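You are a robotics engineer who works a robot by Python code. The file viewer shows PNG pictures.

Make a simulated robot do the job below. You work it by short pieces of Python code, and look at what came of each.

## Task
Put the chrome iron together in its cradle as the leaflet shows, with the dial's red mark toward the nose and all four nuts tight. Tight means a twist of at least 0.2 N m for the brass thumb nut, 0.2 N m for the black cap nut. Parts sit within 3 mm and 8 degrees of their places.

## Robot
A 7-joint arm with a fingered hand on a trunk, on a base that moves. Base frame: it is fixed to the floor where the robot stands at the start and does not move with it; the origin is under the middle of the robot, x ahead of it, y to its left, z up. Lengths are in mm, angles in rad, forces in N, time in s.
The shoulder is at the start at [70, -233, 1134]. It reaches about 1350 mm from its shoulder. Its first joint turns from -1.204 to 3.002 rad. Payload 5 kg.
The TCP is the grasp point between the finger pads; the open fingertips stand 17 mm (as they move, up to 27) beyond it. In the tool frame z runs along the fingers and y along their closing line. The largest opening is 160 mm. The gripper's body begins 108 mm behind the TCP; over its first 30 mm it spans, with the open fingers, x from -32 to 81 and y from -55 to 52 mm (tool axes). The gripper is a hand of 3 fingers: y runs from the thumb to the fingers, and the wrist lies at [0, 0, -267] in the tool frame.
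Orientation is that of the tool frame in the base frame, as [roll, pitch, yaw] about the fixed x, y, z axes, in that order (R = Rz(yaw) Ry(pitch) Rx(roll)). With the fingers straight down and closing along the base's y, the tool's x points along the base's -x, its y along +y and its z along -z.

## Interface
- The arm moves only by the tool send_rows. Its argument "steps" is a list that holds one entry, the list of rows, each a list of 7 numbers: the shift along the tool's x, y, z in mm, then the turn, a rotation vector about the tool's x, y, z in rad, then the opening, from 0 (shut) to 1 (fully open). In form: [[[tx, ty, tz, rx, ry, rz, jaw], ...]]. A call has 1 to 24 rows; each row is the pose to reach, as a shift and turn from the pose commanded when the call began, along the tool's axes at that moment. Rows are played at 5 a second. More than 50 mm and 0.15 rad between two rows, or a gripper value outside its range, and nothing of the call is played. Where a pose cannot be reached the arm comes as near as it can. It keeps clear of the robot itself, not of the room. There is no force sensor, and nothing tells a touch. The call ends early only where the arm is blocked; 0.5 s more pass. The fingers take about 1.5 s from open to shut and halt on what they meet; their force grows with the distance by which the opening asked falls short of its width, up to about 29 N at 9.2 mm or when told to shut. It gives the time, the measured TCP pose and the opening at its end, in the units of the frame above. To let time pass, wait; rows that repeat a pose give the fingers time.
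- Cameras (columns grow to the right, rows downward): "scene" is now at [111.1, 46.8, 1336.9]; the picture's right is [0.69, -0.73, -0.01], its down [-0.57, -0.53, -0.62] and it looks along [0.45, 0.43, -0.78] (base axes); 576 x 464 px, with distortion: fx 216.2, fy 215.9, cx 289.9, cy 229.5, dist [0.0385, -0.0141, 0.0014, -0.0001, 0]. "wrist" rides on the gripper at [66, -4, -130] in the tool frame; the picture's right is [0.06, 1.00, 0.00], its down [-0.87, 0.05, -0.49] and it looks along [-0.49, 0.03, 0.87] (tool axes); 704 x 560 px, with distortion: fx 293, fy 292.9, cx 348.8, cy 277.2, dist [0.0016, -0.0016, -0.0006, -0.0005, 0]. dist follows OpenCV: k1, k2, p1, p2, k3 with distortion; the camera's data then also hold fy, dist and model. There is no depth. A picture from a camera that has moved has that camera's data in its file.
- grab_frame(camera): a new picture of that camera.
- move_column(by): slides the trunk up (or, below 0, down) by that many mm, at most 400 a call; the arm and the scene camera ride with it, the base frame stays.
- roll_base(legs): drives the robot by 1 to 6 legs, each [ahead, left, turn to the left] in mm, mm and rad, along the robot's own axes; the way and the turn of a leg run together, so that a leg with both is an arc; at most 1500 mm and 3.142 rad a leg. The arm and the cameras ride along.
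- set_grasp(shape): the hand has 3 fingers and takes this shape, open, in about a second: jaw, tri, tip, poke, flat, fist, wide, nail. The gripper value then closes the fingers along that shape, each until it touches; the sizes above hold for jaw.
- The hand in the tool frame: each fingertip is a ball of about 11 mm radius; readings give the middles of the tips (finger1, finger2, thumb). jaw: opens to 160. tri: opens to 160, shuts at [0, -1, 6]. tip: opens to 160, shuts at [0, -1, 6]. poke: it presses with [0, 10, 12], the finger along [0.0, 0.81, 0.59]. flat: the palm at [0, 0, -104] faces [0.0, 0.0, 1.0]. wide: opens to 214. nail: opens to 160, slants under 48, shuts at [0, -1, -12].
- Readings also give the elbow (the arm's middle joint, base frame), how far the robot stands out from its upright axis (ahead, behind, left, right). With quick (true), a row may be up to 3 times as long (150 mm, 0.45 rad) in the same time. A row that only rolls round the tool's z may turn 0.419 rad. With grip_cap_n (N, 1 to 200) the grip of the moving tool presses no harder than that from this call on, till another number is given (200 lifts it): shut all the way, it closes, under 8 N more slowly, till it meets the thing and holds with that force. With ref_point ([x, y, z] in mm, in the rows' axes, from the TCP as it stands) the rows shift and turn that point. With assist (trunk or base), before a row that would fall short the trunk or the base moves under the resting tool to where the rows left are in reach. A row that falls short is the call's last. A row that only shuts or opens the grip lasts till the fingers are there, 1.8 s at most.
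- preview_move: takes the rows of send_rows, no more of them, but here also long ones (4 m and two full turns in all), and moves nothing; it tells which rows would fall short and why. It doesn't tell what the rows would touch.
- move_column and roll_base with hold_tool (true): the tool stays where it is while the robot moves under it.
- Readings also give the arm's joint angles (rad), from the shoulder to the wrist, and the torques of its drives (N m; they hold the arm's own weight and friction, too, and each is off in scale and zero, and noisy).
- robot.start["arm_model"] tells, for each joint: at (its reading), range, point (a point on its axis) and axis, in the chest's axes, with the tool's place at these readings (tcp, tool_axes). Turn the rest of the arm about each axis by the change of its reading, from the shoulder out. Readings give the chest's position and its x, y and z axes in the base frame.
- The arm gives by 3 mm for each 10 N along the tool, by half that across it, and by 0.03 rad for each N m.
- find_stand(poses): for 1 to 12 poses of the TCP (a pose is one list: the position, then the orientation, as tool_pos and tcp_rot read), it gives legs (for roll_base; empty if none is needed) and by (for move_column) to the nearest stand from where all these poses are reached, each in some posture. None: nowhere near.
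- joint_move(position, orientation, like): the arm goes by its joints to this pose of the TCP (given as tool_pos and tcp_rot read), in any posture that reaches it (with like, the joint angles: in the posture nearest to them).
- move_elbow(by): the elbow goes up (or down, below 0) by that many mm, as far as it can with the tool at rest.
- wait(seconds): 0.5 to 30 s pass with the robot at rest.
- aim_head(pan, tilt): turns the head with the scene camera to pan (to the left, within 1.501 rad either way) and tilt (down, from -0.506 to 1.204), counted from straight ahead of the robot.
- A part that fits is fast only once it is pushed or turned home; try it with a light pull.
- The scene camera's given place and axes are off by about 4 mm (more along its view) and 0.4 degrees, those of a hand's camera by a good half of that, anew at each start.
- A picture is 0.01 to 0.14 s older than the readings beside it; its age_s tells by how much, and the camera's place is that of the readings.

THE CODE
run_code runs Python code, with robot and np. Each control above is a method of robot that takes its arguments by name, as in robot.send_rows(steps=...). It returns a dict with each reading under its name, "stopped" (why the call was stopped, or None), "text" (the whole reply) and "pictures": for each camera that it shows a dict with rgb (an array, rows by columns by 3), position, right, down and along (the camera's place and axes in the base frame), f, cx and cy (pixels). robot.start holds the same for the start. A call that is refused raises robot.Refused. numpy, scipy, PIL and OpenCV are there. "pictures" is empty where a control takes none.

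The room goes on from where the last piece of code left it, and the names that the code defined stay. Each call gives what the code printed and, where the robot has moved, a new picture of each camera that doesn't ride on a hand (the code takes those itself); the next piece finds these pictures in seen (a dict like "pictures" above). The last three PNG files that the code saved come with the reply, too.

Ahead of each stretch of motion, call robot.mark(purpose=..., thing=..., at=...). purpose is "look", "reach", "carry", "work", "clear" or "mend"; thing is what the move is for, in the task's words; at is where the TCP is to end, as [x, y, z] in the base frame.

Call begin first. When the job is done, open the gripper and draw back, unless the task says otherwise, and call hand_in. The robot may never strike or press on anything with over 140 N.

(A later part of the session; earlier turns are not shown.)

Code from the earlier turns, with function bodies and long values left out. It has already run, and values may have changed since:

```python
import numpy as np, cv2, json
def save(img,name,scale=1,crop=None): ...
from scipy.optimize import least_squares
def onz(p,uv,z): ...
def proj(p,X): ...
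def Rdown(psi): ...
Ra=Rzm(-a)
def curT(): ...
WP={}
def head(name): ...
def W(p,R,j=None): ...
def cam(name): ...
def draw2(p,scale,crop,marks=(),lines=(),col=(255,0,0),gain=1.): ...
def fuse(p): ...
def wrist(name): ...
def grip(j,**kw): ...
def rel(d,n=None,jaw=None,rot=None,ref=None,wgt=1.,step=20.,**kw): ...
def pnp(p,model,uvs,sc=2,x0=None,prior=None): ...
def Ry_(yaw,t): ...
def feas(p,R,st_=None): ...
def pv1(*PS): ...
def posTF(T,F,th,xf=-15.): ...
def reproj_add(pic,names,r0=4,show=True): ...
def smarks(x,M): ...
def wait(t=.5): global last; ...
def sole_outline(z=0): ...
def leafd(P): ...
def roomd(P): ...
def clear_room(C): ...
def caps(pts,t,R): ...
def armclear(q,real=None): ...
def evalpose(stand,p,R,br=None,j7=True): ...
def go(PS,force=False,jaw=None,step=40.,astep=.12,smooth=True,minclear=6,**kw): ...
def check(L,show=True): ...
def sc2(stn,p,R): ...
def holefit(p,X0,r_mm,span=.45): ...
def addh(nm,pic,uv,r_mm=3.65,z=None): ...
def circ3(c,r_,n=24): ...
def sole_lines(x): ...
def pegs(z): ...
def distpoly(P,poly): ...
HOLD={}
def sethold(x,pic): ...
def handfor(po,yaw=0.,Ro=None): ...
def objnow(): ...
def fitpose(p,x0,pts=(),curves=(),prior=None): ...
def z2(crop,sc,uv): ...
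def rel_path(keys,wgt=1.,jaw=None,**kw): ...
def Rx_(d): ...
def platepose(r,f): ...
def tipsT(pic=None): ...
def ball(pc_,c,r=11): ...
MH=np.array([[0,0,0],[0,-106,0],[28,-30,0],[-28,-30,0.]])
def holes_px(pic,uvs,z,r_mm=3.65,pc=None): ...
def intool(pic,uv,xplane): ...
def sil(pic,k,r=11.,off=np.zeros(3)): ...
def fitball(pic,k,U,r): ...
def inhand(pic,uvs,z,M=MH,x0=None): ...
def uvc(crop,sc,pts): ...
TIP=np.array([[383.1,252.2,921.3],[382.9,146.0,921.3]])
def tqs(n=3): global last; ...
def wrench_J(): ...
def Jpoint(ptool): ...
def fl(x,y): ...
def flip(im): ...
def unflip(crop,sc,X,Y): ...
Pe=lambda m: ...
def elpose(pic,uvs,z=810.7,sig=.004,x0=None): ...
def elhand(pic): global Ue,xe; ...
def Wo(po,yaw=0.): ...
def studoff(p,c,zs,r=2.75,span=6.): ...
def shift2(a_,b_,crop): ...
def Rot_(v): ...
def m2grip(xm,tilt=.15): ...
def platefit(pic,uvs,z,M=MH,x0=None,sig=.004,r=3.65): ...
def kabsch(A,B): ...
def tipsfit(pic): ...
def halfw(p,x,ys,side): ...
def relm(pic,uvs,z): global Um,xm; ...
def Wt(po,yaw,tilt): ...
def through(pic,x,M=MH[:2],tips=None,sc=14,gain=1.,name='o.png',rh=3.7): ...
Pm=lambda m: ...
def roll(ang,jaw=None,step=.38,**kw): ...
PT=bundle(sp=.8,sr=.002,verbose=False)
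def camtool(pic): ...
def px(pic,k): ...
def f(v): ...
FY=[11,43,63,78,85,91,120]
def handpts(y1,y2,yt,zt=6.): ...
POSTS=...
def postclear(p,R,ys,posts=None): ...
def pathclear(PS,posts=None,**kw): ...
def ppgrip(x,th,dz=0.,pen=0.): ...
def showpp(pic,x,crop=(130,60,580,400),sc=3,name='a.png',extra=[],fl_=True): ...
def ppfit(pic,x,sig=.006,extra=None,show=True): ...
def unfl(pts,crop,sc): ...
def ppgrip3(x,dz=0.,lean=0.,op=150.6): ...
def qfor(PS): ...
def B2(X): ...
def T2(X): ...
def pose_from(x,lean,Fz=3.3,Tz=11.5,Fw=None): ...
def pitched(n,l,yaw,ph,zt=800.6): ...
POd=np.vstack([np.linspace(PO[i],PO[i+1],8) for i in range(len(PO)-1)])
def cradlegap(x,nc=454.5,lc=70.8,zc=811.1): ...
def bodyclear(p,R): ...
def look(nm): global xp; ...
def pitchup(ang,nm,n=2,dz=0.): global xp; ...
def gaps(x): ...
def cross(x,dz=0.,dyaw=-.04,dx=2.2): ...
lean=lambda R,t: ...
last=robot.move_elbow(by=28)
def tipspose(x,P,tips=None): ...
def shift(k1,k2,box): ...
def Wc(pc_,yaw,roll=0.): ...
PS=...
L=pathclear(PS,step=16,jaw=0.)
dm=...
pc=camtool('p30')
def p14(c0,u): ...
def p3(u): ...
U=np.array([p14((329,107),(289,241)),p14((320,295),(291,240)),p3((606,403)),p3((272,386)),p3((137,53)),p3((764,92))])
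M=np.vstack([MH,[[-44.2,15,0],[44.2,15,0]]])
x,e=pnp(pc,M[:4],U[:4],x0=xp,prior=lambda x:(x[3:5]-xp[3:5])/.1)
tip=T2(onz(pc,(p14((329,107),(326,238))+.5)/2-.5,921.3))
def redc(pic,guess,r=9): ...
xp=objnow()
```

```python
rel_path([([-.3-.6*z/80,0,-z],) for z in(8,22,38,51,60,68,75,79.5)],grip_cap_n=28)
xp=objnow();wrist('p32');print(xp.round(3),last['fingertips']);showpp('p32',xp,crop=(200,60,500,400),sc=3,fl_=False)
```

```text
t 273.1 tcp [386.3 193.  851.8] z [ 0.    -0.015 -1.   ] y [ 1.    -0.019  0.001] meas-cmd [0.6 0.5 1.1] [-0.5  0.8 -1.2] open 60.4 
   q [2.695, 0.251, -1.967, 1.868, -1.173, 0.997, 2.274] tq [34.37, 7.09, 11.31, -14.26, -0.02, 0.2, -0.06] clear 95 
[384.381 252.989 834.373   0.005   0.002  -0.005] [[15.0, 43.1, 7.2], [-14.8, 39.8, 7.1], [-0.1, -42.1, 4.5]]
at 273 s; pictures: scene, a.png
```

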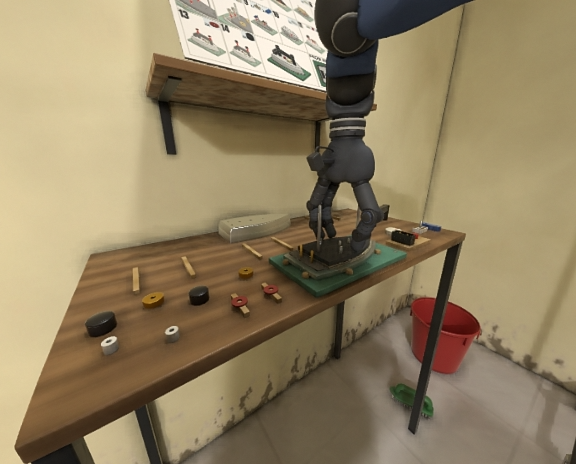

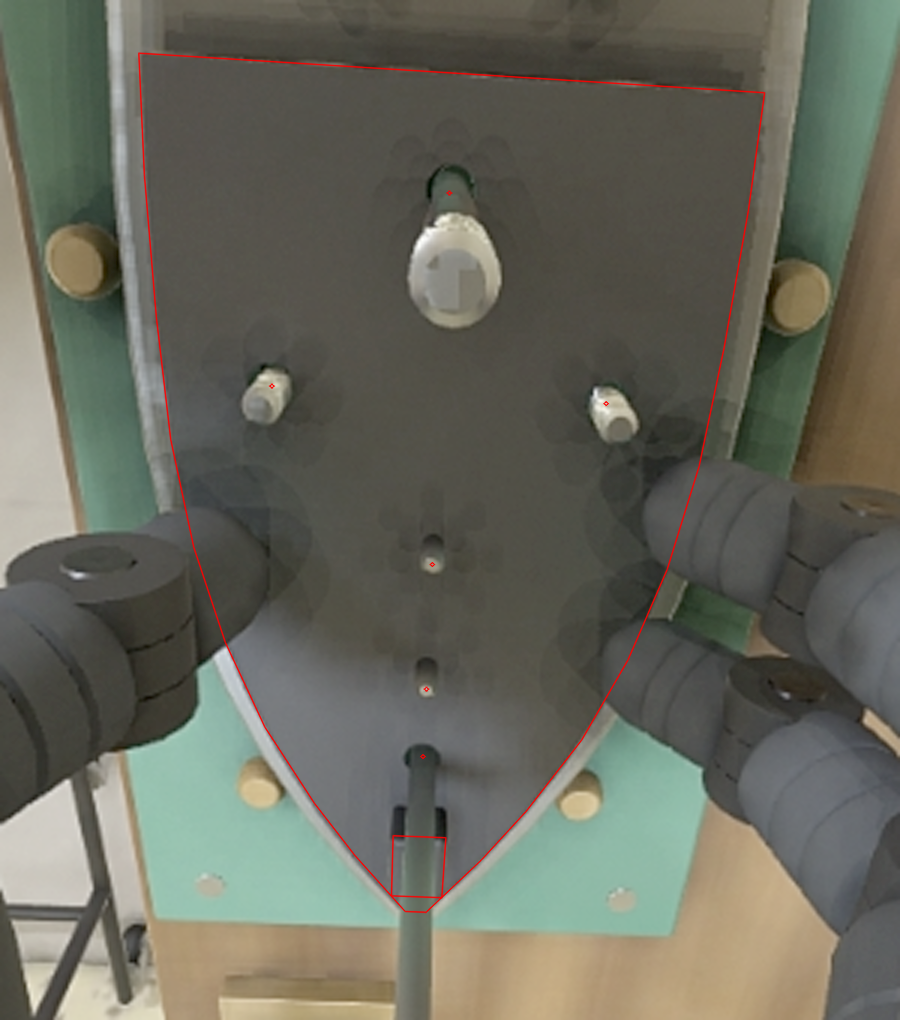

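```python
rel_path([([0,0,-3.],)],wgt=.3,grip_cap_n=28);wrist('p33')
robot.mark(purpose='clear',thing='black pressure plate',at=B2([386,193,880]).tolist())
rel_path([([0,0,0],None,None,.45),([0,0,1],None,None,.5),([0,0,6],None,None,.5),([0,0,16],None,None,.5),([0,0,28],None,None,.5)],grip_cap_n=200)
wrist('p34');xs=np.r_[384,252.5,831,0,0,-.004];showpp('p34',xs,crop=(200,40,500,380),sc=4,fl_=False)
save(head('h')['rgb'],'b.png',8,(265,195,410,295))
```

```text
t 273.8 tcp [385.9 192.5 847.4] z [-0.002 -0.015 -1.   ] y [ 1.    -0.018 -0.002] meas-cmd [ 0.2 -0.  -0.3] [-0.4  3.  -0.3] open 29.4 
   q [2.688, 0.255, -1.963, 1.873, -1.171, 0.99, 2.279] tq [33.05, 4.46, 12.14, -13.51, 0.24, -0.18, -0.16] clear 96 
t 275.9 tcp [386.8 191.7 873.1] z [ 0.001 -0.013 -1.   ] y [ 1.    -0.019  0.002] meas-cmd [ 1.  -0.8 -2.4] [ 1.7 -0.  -1.1] open 80.9 
   q [2.728, 0.239, -1.984, 1.827, -1.19, 1.04, 2.229] tq [31.85, 6.22, 10.3, -13.46, -0.14, -0.01, -0.13] clear 96
at 276 s; pictures: scene, a.png, b.png
```

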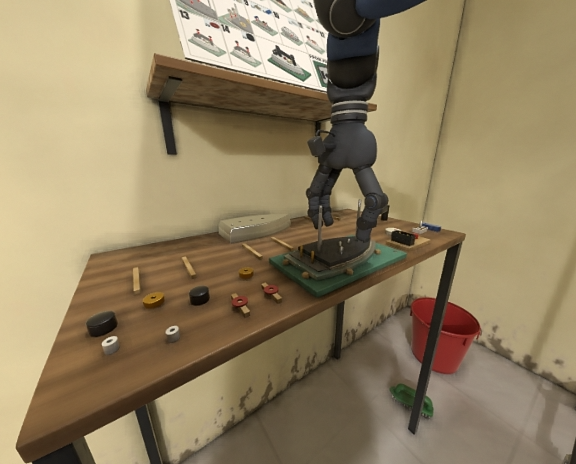

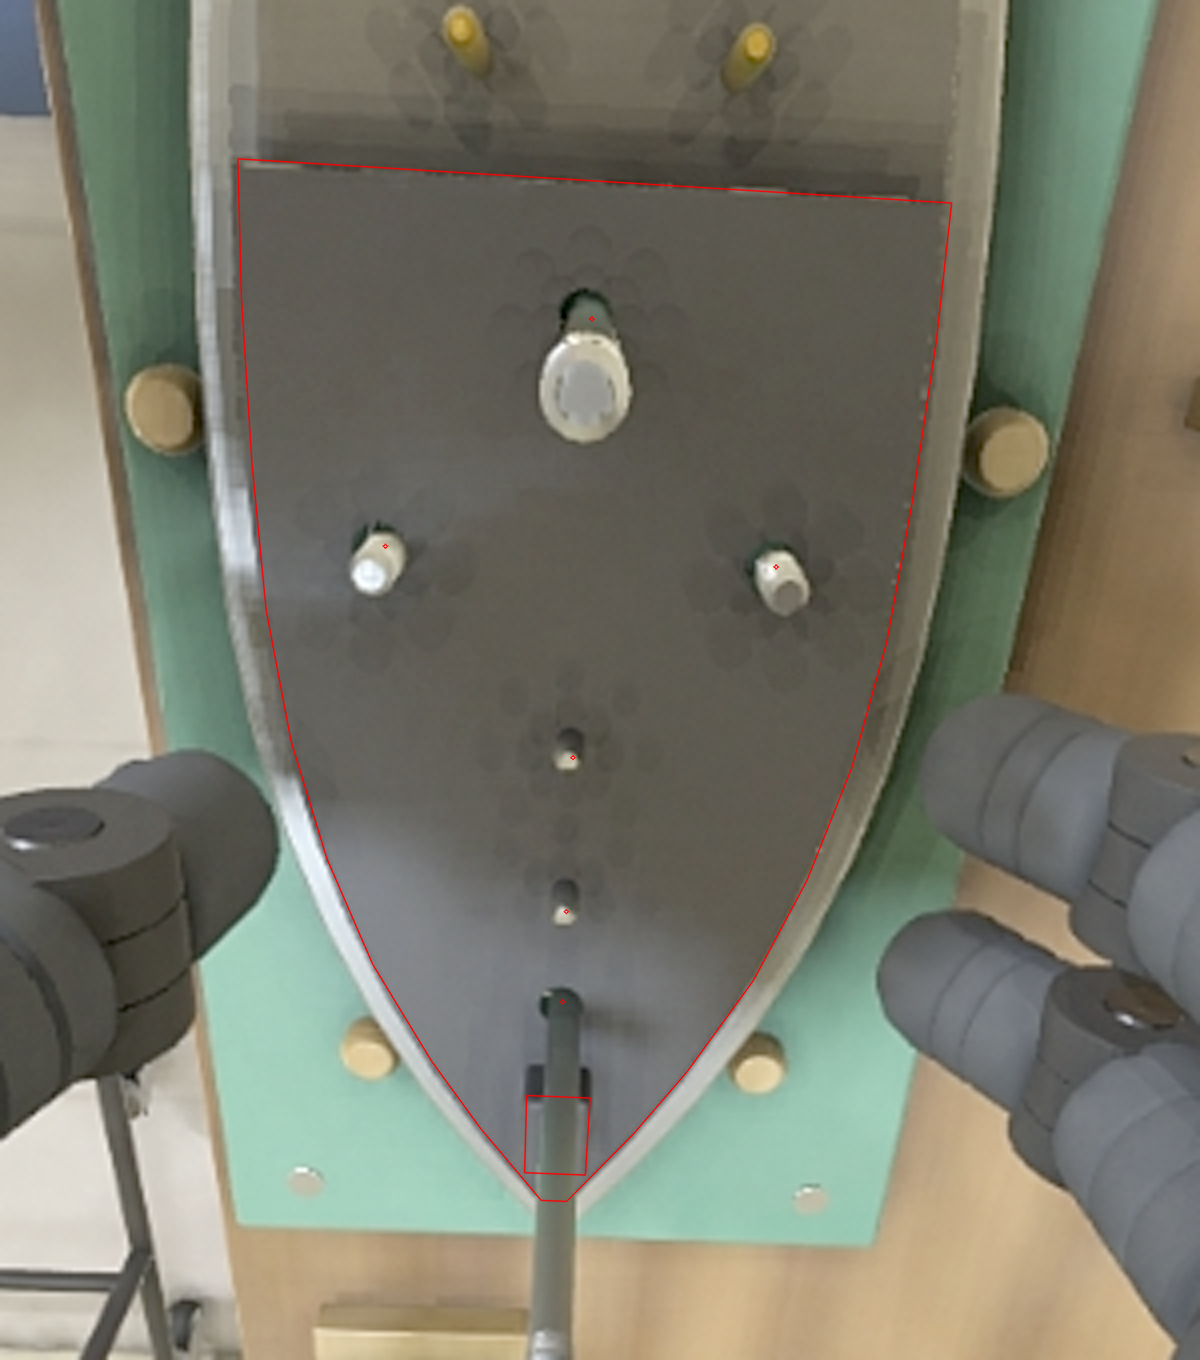

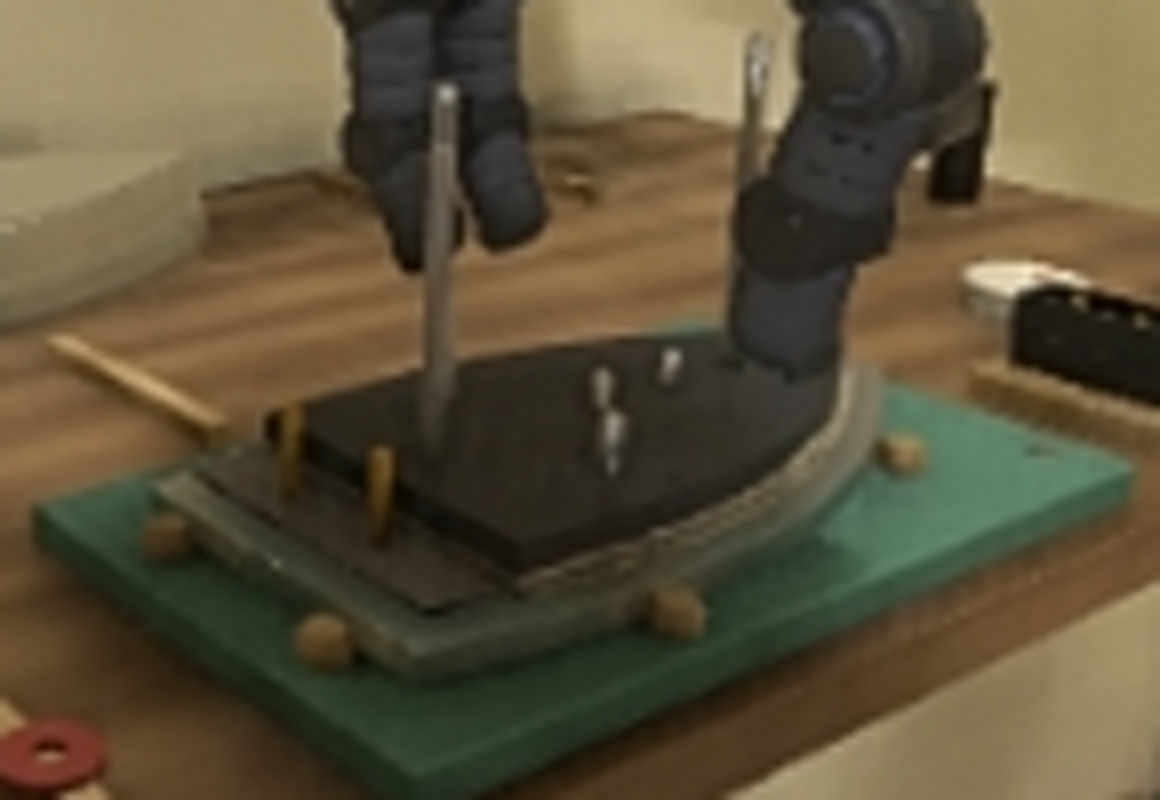

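```python
def bestviews(X,n=12,half=45,sc=4,name='a.png',gain=1.3):
    X=B2(X);L=[]
    for k,p in WP.items():
        if 'tp' not in p: continue
        d=(X-p['position'])@p['along']
        if d<=30: continue
        uv=proj(p,X);h,w=p['rgb'].shape[:2]
        if 15<uv[0]<w-15 and 15<uv[1]<470: L.append((d,k,uv))
    L.sort(key=lambda t:t[0]);ims=[]
    for d,k,uv in L[:n]:
        u=np.round(uv).astype(int);hh=int(half*120/d) if d<120 else half
        im=cv2.copyMakeBorder(WP[k]['rgb'],200,200,200,200,0)[u[1]+200-hh:u[1]+200+hh,u[0]+200-hh:u[0]+200+hh];im=cv2.resize(im,(2*half*sc,2*half*sc),interpolation=cv2.INTER_CUBIC);im=(255*(im/255.)**(1/gain)).astype(np.uint8)
        cv2.putText(im,'%s %d'%(k,d),(3,18),0,.6,(255,255,0),2);ims.append(im)
    while len(ims)%4: ims.append(ims[0]*0)
    save(np.vstack([np.hstack(ims[i:i+4]) for i in range(0,len(ims),4)]),name)
bestviews([432,378,806]);bestviews([434,516,806],name='b.png')
p=WP['leaf'];save(p['rgb'],'c.png',2)
```

```text
at 276 s; pictures: a.png, b.png, c.png
```

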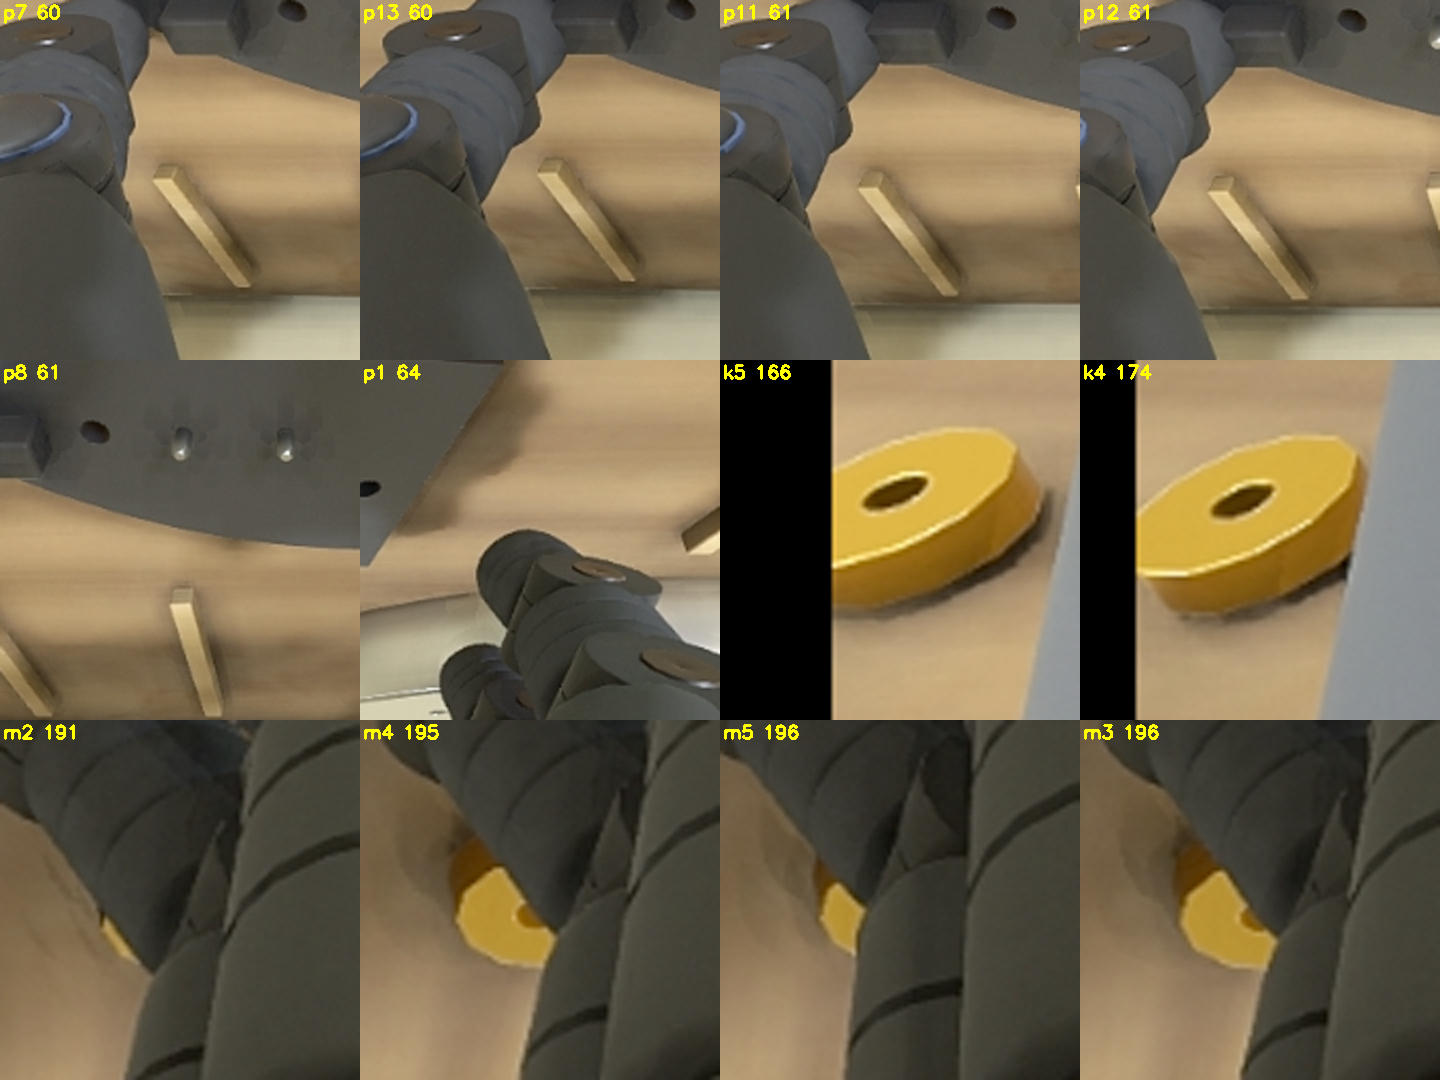

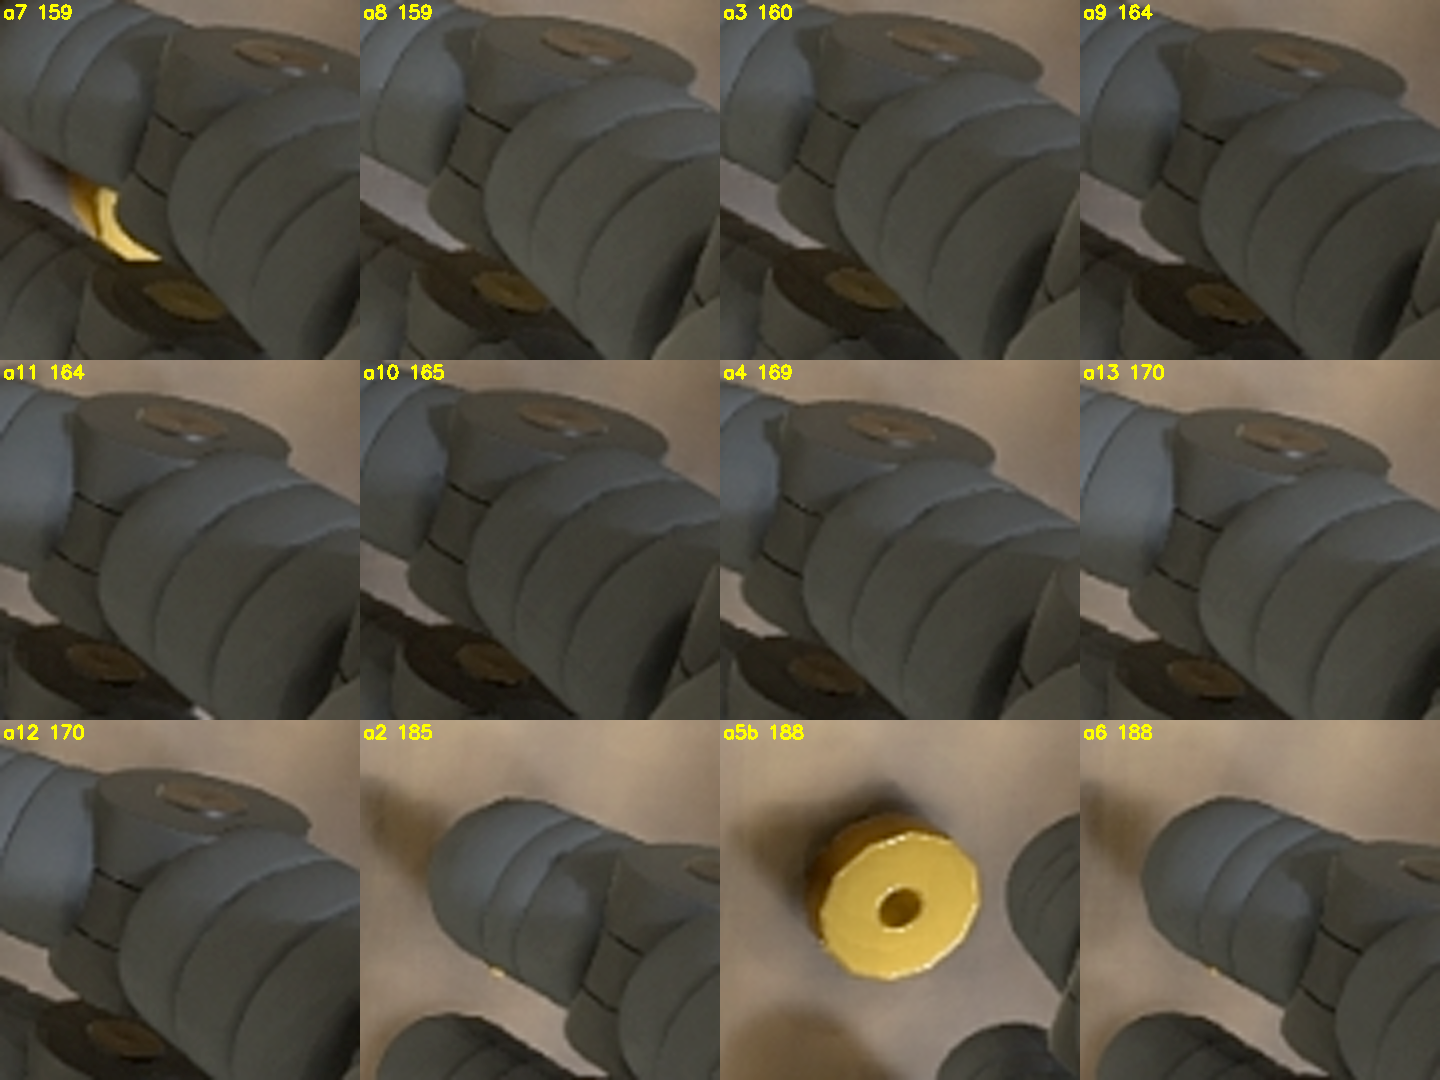

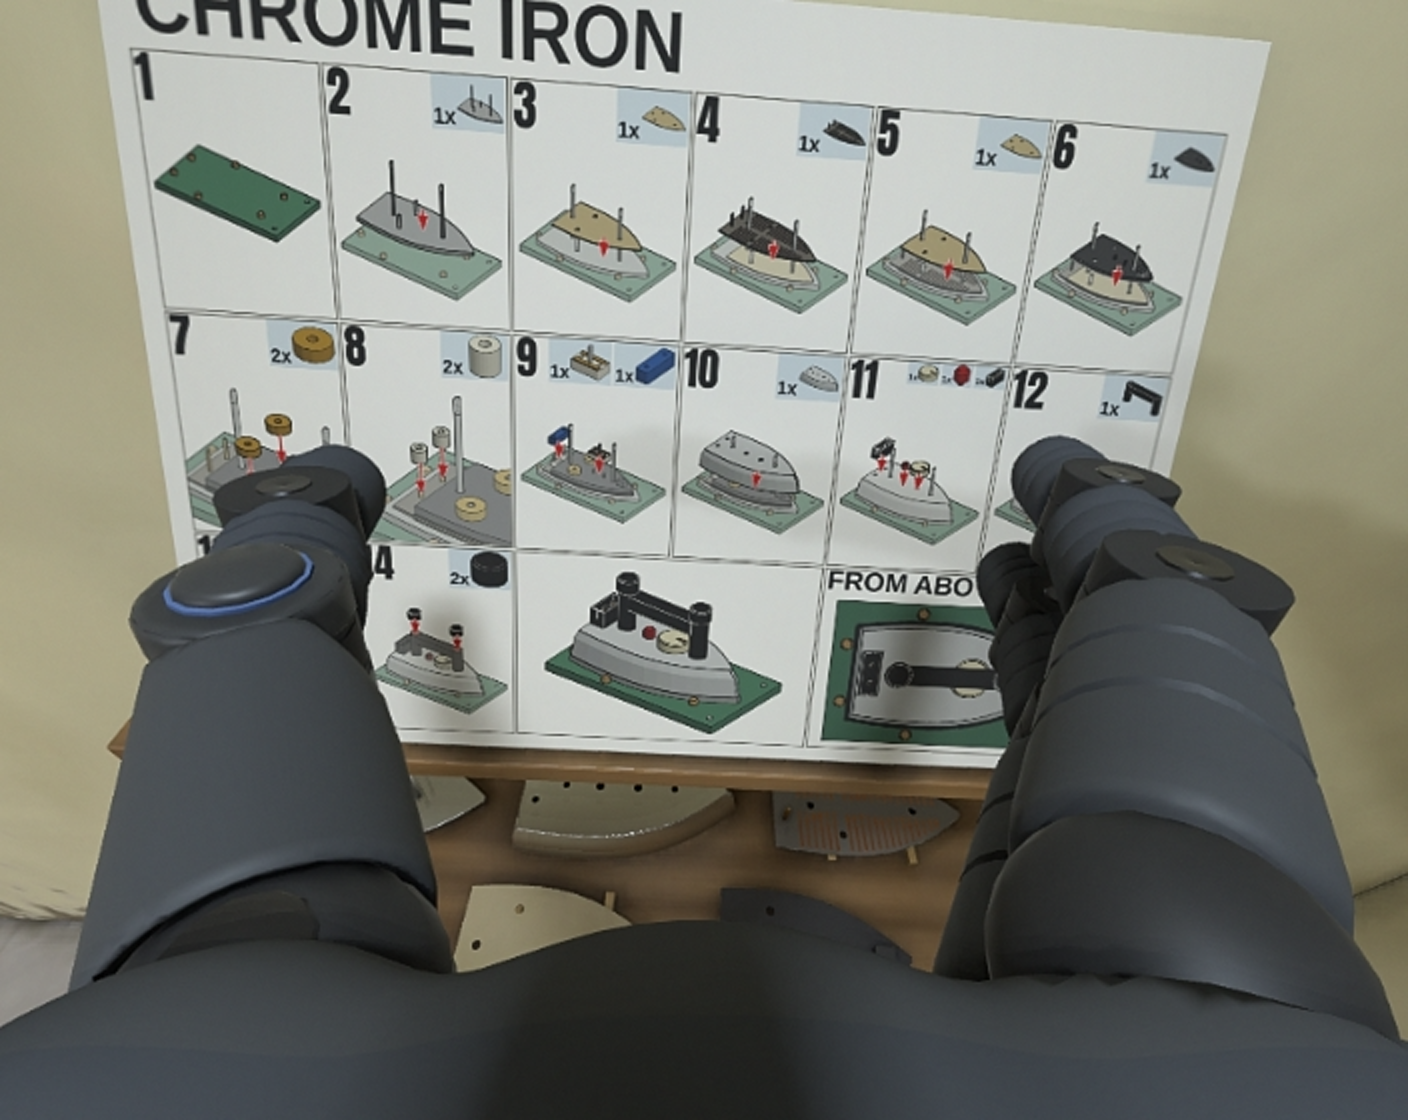

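```python
for k in('a17','m9','p33','g12'):print(k,WP[k]['tips'].tolist())
save(np.vstack([np.hstack([draw2(WP[k],2,(130,170,580,370),gain=1.6) for k in kk]) for kk in(('a17','m9'),('p33','g12'))]),'a.png')
```

```text
a17 [[15.6, 21.1, -11.6], [-14.3, 25.4, -14.8], [-0.3, -28.1, -13.5]]
m9 [[14.9, 23.0, 5.6], [-15.1, 16.3, 6.9], [-0.5, -40.8, 4.8]]
p33 [[14.9, 17.0, 0.8], [-15.2, 14.1, 0.3], [-0.3, -10.7, -2.6]]
g12 [[14.0, -9.2, 0.1], [-15.6, 10.4, 0.6], [-0.4, -17.5, 0.9]]
at 276 s; pictures: a.png
```

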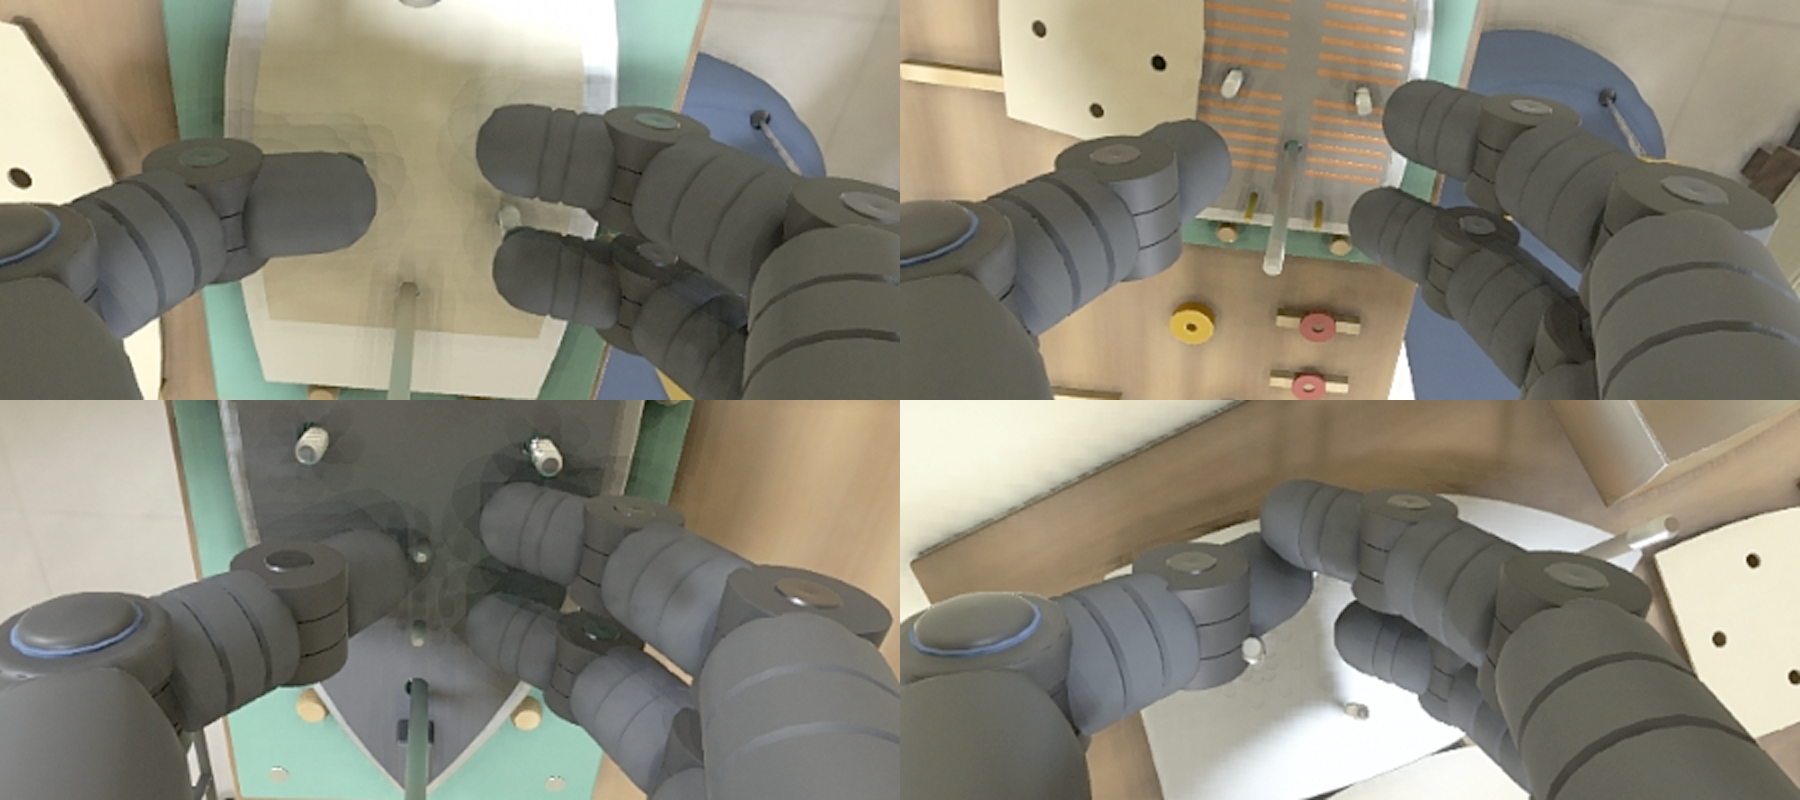

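```python
def J_(pic,pts,ox,oy): 
    return [intool(pic,(np.array(u)-[ox,oy])+np.array([130,170])*2,x).round(1).tolist() for u,x in pts]
print('a17',J_('a17',[((657,121),27),((868,205),28.5),((202,157),13.5)],0,0))
print('m9',J_('m9',[((1531,105),27),((1692,190),28.5),((1112,154),13.5)],900,0))
print('p33',J_('p33',[((636,509),27),((806,594),28.5),((290,561),13.5),((75,633),17)],0,400))
print('g12',J_('g12',[((1410,501),27),((1576,575),28.5),((1192,562),13.5),((975,632),17)],900,400))
print({k:np.round(v,1).tolist() for k,v in PT.items() if 'nut' in k or 'bead' in k or 'wash' in k or 'cap' in k})
```

```text
a17 [[27.0, 42.6, -21.7], [28.5, 62.0, -56.8], [13.5, -48.4, -22.4]]
m9 [[27.0, 40.0, -12.6], [28.5, 52.5, -53.2], [13.5, -47.0, -20.7]]
p33 [[27.0, 40.3, -15.0], [28.5, 54.1, -54.4], [13.5, -30.7, -21.8], [17.0, -54.0, -58.4]]
g12 [[27.0, 13.9, -15.1], [28.5, 35.7, -50.3], [13.5, -30.2, -22.2], [17.0, -54.1, -58.2]]
{'nut1': [434.9, 516.3, 810.5], 'nut2': [432.1, 378.4, 810.2]}
at 276 s; pictures: none, as the robot has not moved
```

```python
def handpts(y1,y2,yt,zt=6.):
    out=[]
    def chain(x,s,y,th):
        dip=np.interp(y,FY,[31,57.6,71.5,81.5,85.6,88,105] if not th else [28,49,64,77,80,84,105]);pip=np.interp(y,FY,[48 if not th else 53,65,70.4,72,69.5,67,78]);pz=np.interp(y,FY,[-52,-58,-62,-63,-61,-60,-70])
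        dz=np.interp(y,[11,43,63],[-13,-17.3,-20]) if not th else -21
        P=np.array([[x,s*y,zt],[x,s*dip,dz],[x,s*pip,pz-(4 if th else 0)],[x,s*33,-105]]);r=[11.8,14.5,17.5,17] if th else [10.3,12.5,14,14]
        for i in range(3):
            for u in np.linspace(0,1,6): out.append(np.r_[P[i]+(P[i+1]-P[i])*u,r[i]+(r[i+1]-r[i])*u])
    chain(15,1,y1,0);chain(-15,1,y2,0);chain(0,-1,yt,1)
    out+=[[0,-20,-138,36],[0,20,-138,36],[64,-4,-132,22],[0,0,-180,33],[0,0,-220,36],[0,0,-267,39]]
    return np.array(out,float)
LONG={k:POSTS[k] for k in('rear','front')}
for nm,c_,rng in(('far',(411.6,221.6),range(90,-30,-6)),('near',(355.8,221.8),range(204,84,-6))):
    print(nm,[(d,*[postclear(np.r_[c_,858]-Rdown(np.radians(d))@[0,1.5,0],Rdown(np.radians(d)),(y,y,y+3),LONG)[k][0] for y in(11,19) for k in('rear',)],postclear(np.r_[c_,858],Rdown(np.radians(d)),(19,19,22),LONG)['front'][0]) for d in rng])
PSI=np.radians(68);Rn=Rdown(PSI);N2=np.array([432.1,378.4,810.4])
p0=T2(curT()[0]);R0=Ra.T@curT()[1]
PS=[W([392,195,925],R0,.4),W([420,245,955],Rdown(.45),.2),W([433,345,915],Rdown(1.05),.14),W(N2+[0,0,42]-Rn@[0,1.5,0],Rn,.14)]
L=pathclear(PS,astep=.14)
```

```text
far [(90, -2.1, -1.4, 13.6), (84, 1.2, 2.0, 9.0), (78, 4.2, 5.1, 5.4), (72, 7.0, 7.8, 3.5), (66, 9.3, 10.2, 3.5), (60, 11.3, 12.2, 5.6), (54, 12.8, 14.4, 9.3), (48, 14.0, 16.7, 14.0), (42, 15.4, 19.1, 19.3), (36, 16.9, 21.5, 25.0), (30, 18.6, 23.9, 30.9), (24, 20.4, 26.0, 36.9), (18, 22.2, 23.5, 42.8), (12, 19.5, 20.7, 48.2), (6, 16.5, 17.6, 53.6), (0, 13.2, 14.1, 58.3), (-6, 9.8, 10.4, 61.3), (-12, 6.0, 6.6, 58.8), (-18, 2.1, 2.7, 56.4), (-24, -2.1, -1.5, 54.0)]
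near [(204, -1.6, -1.0, 48.6), (198, 2.4, 3.0, 48.0), (192, 6.2, 6.8, 48.1), (186, 9.9, 10.6, 48.9), (180, 13.2, 14.2, 50.4), (174, 16.4, 17.5, 52.6), (168, 19.3, 20.5, 49.0), (162, 21.0, 23.2, 43.5), (156, 19.2, 25.1, 37.7), (150, 17.5, 22.7, 31.8), (144, 15.8, 20.3, 25.8), (138, 14.2, 17.9, 20.1), (132, 12.8, 15.5, 14.7), (126, 11.7, 13.2, 9.8), (120, 10.1, 11.0, 5.9), (114, 8.1, 9.0, 3.4), (108, 5.8, 6.6, 3.0), (102, 3.0, 3.9, 4.6), (96, -0.0, 0.8, 7.9), (90, -3.2, -2.6, 12.4)]
{'rear': (19.6, 36, 5)}
rows 12 err 0.0 clear min 50 end 52 q end [ 2.78  0.08 -1.84  1.87 -0.87  1.08  1.51] | every row is in reach
at 276 s; pictures: scene
```

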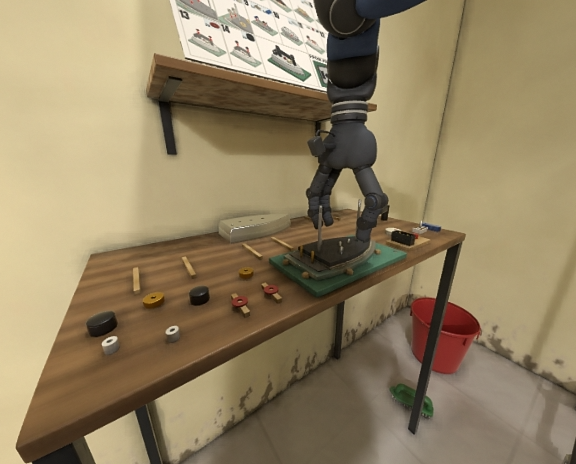

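```python
PSI=np.radians(74);Rn=Rdown(PSI);PS[-1]=W(N2+[0,0,40]-Rn@[0,1.5,0],Rn,.14)
robot.mark(purpose='reach',thing='first brass thumb nut',at=B2(N2+[0,0,17]).tolist())
go(PS,astep=.14)
def gon(c,r=13.,ph=0.,n=12): t=ph+np.arange(n+1)*2*np.pi/n;return np.c_[c[0]+r*np.cos(t),c[1]+r*np.sin(t),np.full(n+1,c[2])]
def shownut(pic,c,r=13.,ph=0.,h=10.5,sc=7,name='a.png',rh=3.3,half=(85,70),extra=[],n=12,gain=1.3):
    p=camtool(pic);u=np.round(proj(p,B2(c))).astype(int);crop=(u[0]-half[0],u[1]-half[1],u[0]+half[0],u[1]+half[1])
    save(draw2(p,sc,crop,lines=[B2(gon(c,r,ph,n)),B2(circ3(c,rh)),B2(gon(np.array(c)-[0,0,h],r,ph,n))]+extra,gain=gain),name);print('crop',crop,sc)
wrist('n1');print(last['fingertips']);shownut('n1',N2)
```

```text
rows 12 err 0.0 clear min 50 end 52 q end [ 2.79  0.08 -1.86  1.88 -0.84  1.08  1.42] | every row is in reach
t 278.9 tcp [430.8 378.3 850.6] z [ 0.003 -0.001 -1.   ] y [ 0.271  0.963 -0.001] meas-cmd [ 0.2  0.5 -1.9] [ 1.1 -2.4  3.7] open 21.9 
   q [2.735, 0.086, -1.789, 1.871, -0.97, 1.056, 1.365] tq [26.62, 15.52, 9.25, -14.26, 0.09, -0.17, 0.03] clear 51 
[[14.4, 20.9, 7.6], [-14.4, 22.2, 6.7], [0.6, -22.9, 4.9]]
crop (np.int64(263), np.int64(163), np.int64(433), np.int64(303)) 7
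at 279 s; pictures: scene, a.png
```

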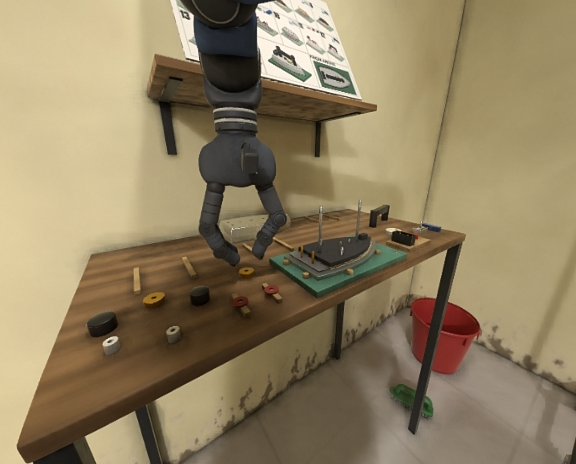

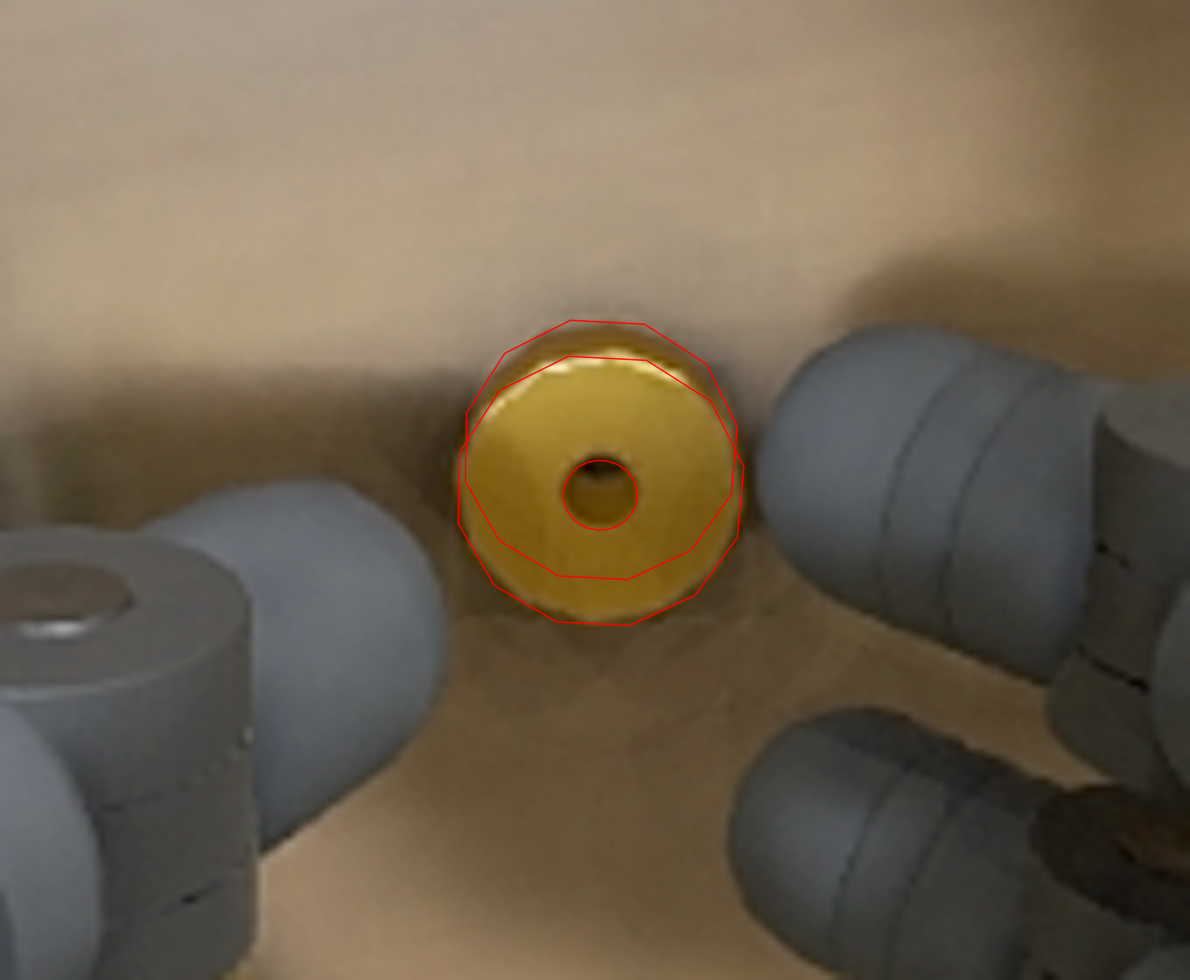

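```python
ims=[]
for k,c_ in(('k4',N2),('m9',N2),('a5b',PT['nut1']),('a1',N2),('k1',PT['nut1']),('a2',N2),('m1',N2),('a19',N2)):
    p=cam(k);u=np.round(proj(p,B2(c_))).astype(int);print(k,u,round(np.linalg.norm(B2(c_)-p['position'])))
    if not(0<u[0]<704 and 0<u[1]<560):continue
    u=np.clip(u,40,[664,520]);ims.append(draw2(p,6,(u[0]-40,u[1]-35,u[0]+40,u[1]+35),lines=[B2(gon(c_,13,0,36)),B2(gon(np.array(c_)-[0,0,10.],13,0,36))],gain=1.3))
while len(ims)%3:ims.append(ims[0]*0)
save(np.vstack([np.hstack(ims[i:i+3]) for i in range(0,len(ims),3)]),'a.png')
save(draw2(WP['n1'],14,(318,200,378,260),gain=1.8),'b.png')
```

```text
k4 [ 27 378] 263
m9 [276 333] 360
a5b [477 241] 205
a1 [303 279] 338
k1 [276 779] 159
a2 [599 -82] 207
m1 [466 339] 238
a19 [172 428] 326
at 279 s; pictures: a.png, b.png
```

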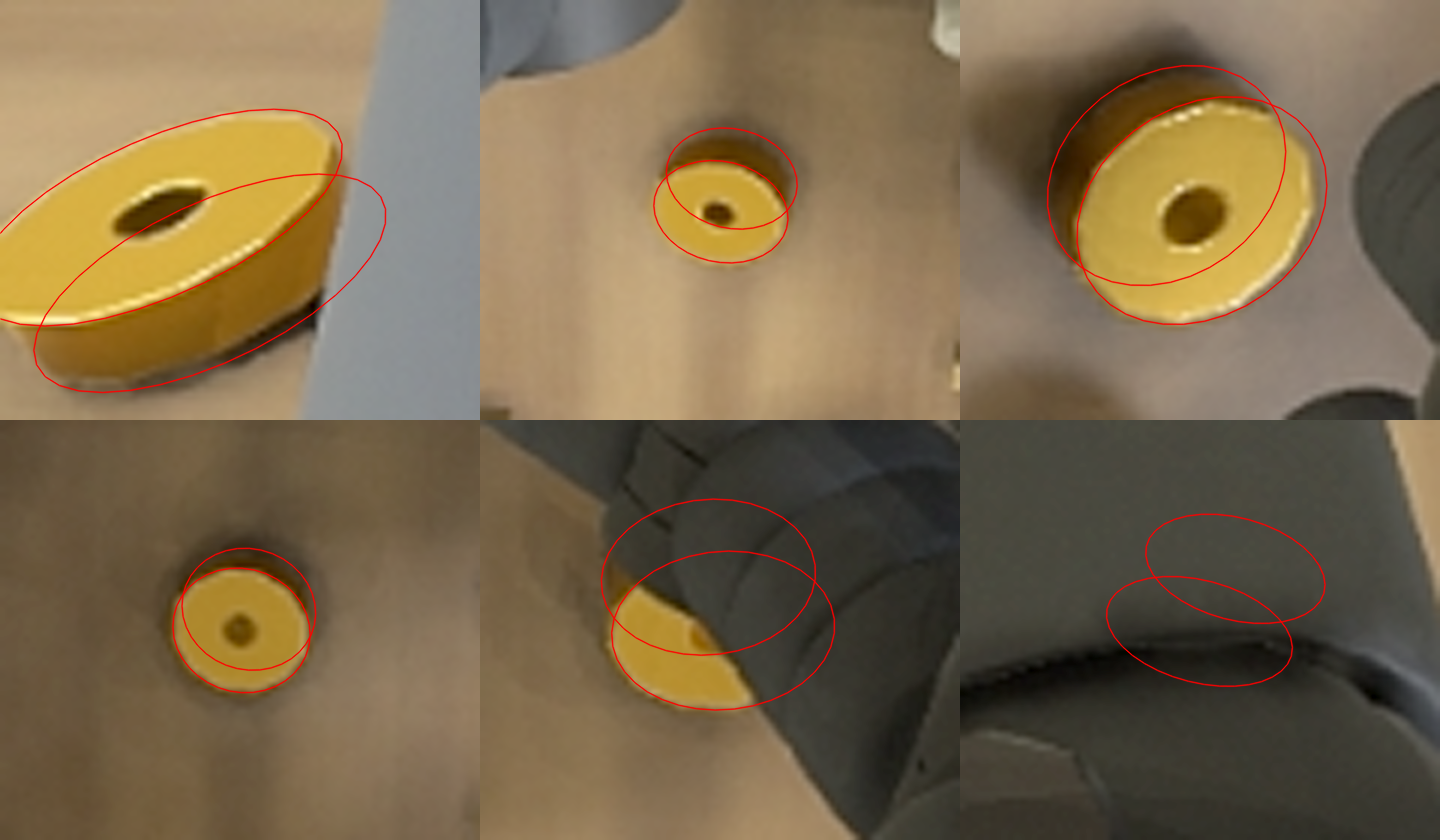

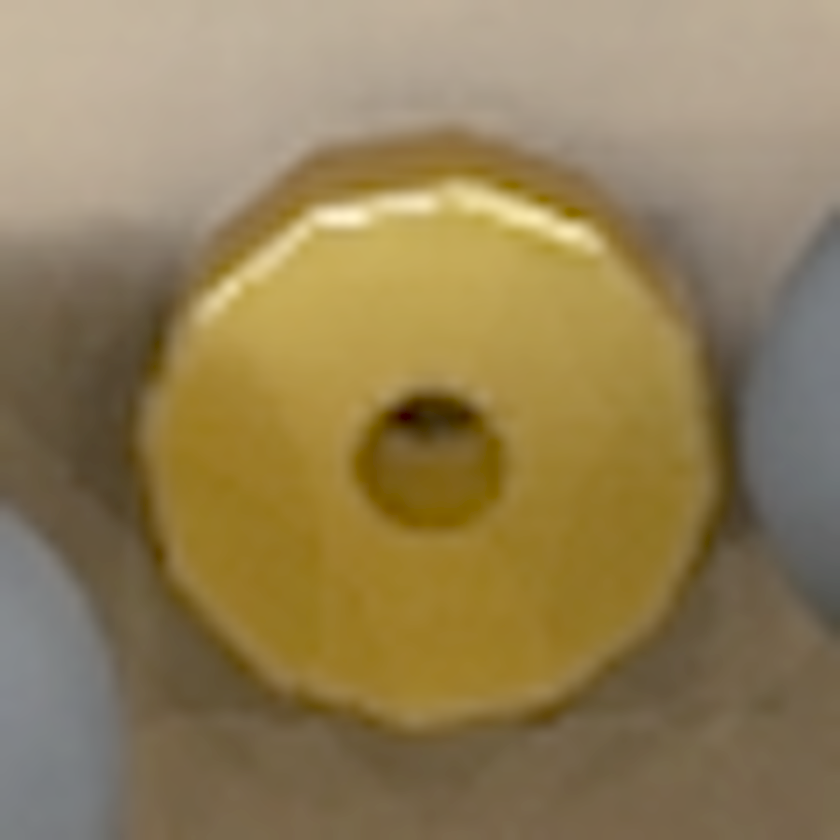

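```python
pc=camtool('n1');cs=[(455,180),(603,233),(695,345),(722,490),(668,622),(555,707),(410,730),(275,680),(175,565),(140,425),(195,312),(315,210)]
U=(np.array(cs)+.5)/14-.5+[318,200]
def fitgon(pc,U,c0,r=13.,free_z=True):
    best=None
    for s_ in(1,-1):
        for ph in np.arange(0,6.28,.5):
            f=lambda v:(proj(pc,B2(np.c_[v[0]+r*np.cos(v[3]+s_*np.arange(len(U))*np.pi/6),v[1]+r*np.sin(v[3]+s_*np.arange(len(U))*np.pi/6),np.full(len(U),v[2] if free_z else c0[2])]))-U).ravel()
            o=least_squares(f,np.r_[c0,ph])
            if best is None or o.cost<best.cost:best=o
    return best.x,np.abs(best.fun).max()
print(fitgon(pc,U,N2));v,e=fitgon(pc,U,[432,378,810.],free_z=False);print(v,e)
N2=np.r_[v[:2],810.]
pg=N2+[0,0,18.2]-Rn@[0,1.,0]
go([W(pg,Rn,.14)],step=9)
wrist('n2');print((tipsT()-N2).round(1));shownut('n2',N2,ph=v[3],h=9)
```

```text
(array([432.415, 378.537, 808.514,   2.841]), np.float64(0.9042331212509112))
[431.861 378.657 808.066   2.841] 0.9038886327301441
rows 4 err 0.0 clear min 51 end 54 q end [ 2.7   0.09 -1.78  1.9  -0.96  1.02  1.4 ] | every row is in reach
t 280.1 tcp [429.8 376.4 830.7] z [ 0.003  0.001 -1.   ] y [0.271 0.963 0.002] meas-cmd [-1.3 -0.7  0.4] [ 1.4 -5.5  7.8] open 21.8 
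   q [2.702, 0.089, -1.778, 1.901, -0.963, 1.012, 1.393] tq [28.42, 14.96, 10.02, -13.21, 0.0, -0.11, -0.07] clear 57 
[[-10.5  22.4  13.3]
 [ 17.8  15.2  14.1]
 [ -8.9 -24.1  15.8]]
crop (np.int64(267), np.int64(177), np.int64(437), np.int64(317)) 7
at 280 s; pictures: scene, a.png
```

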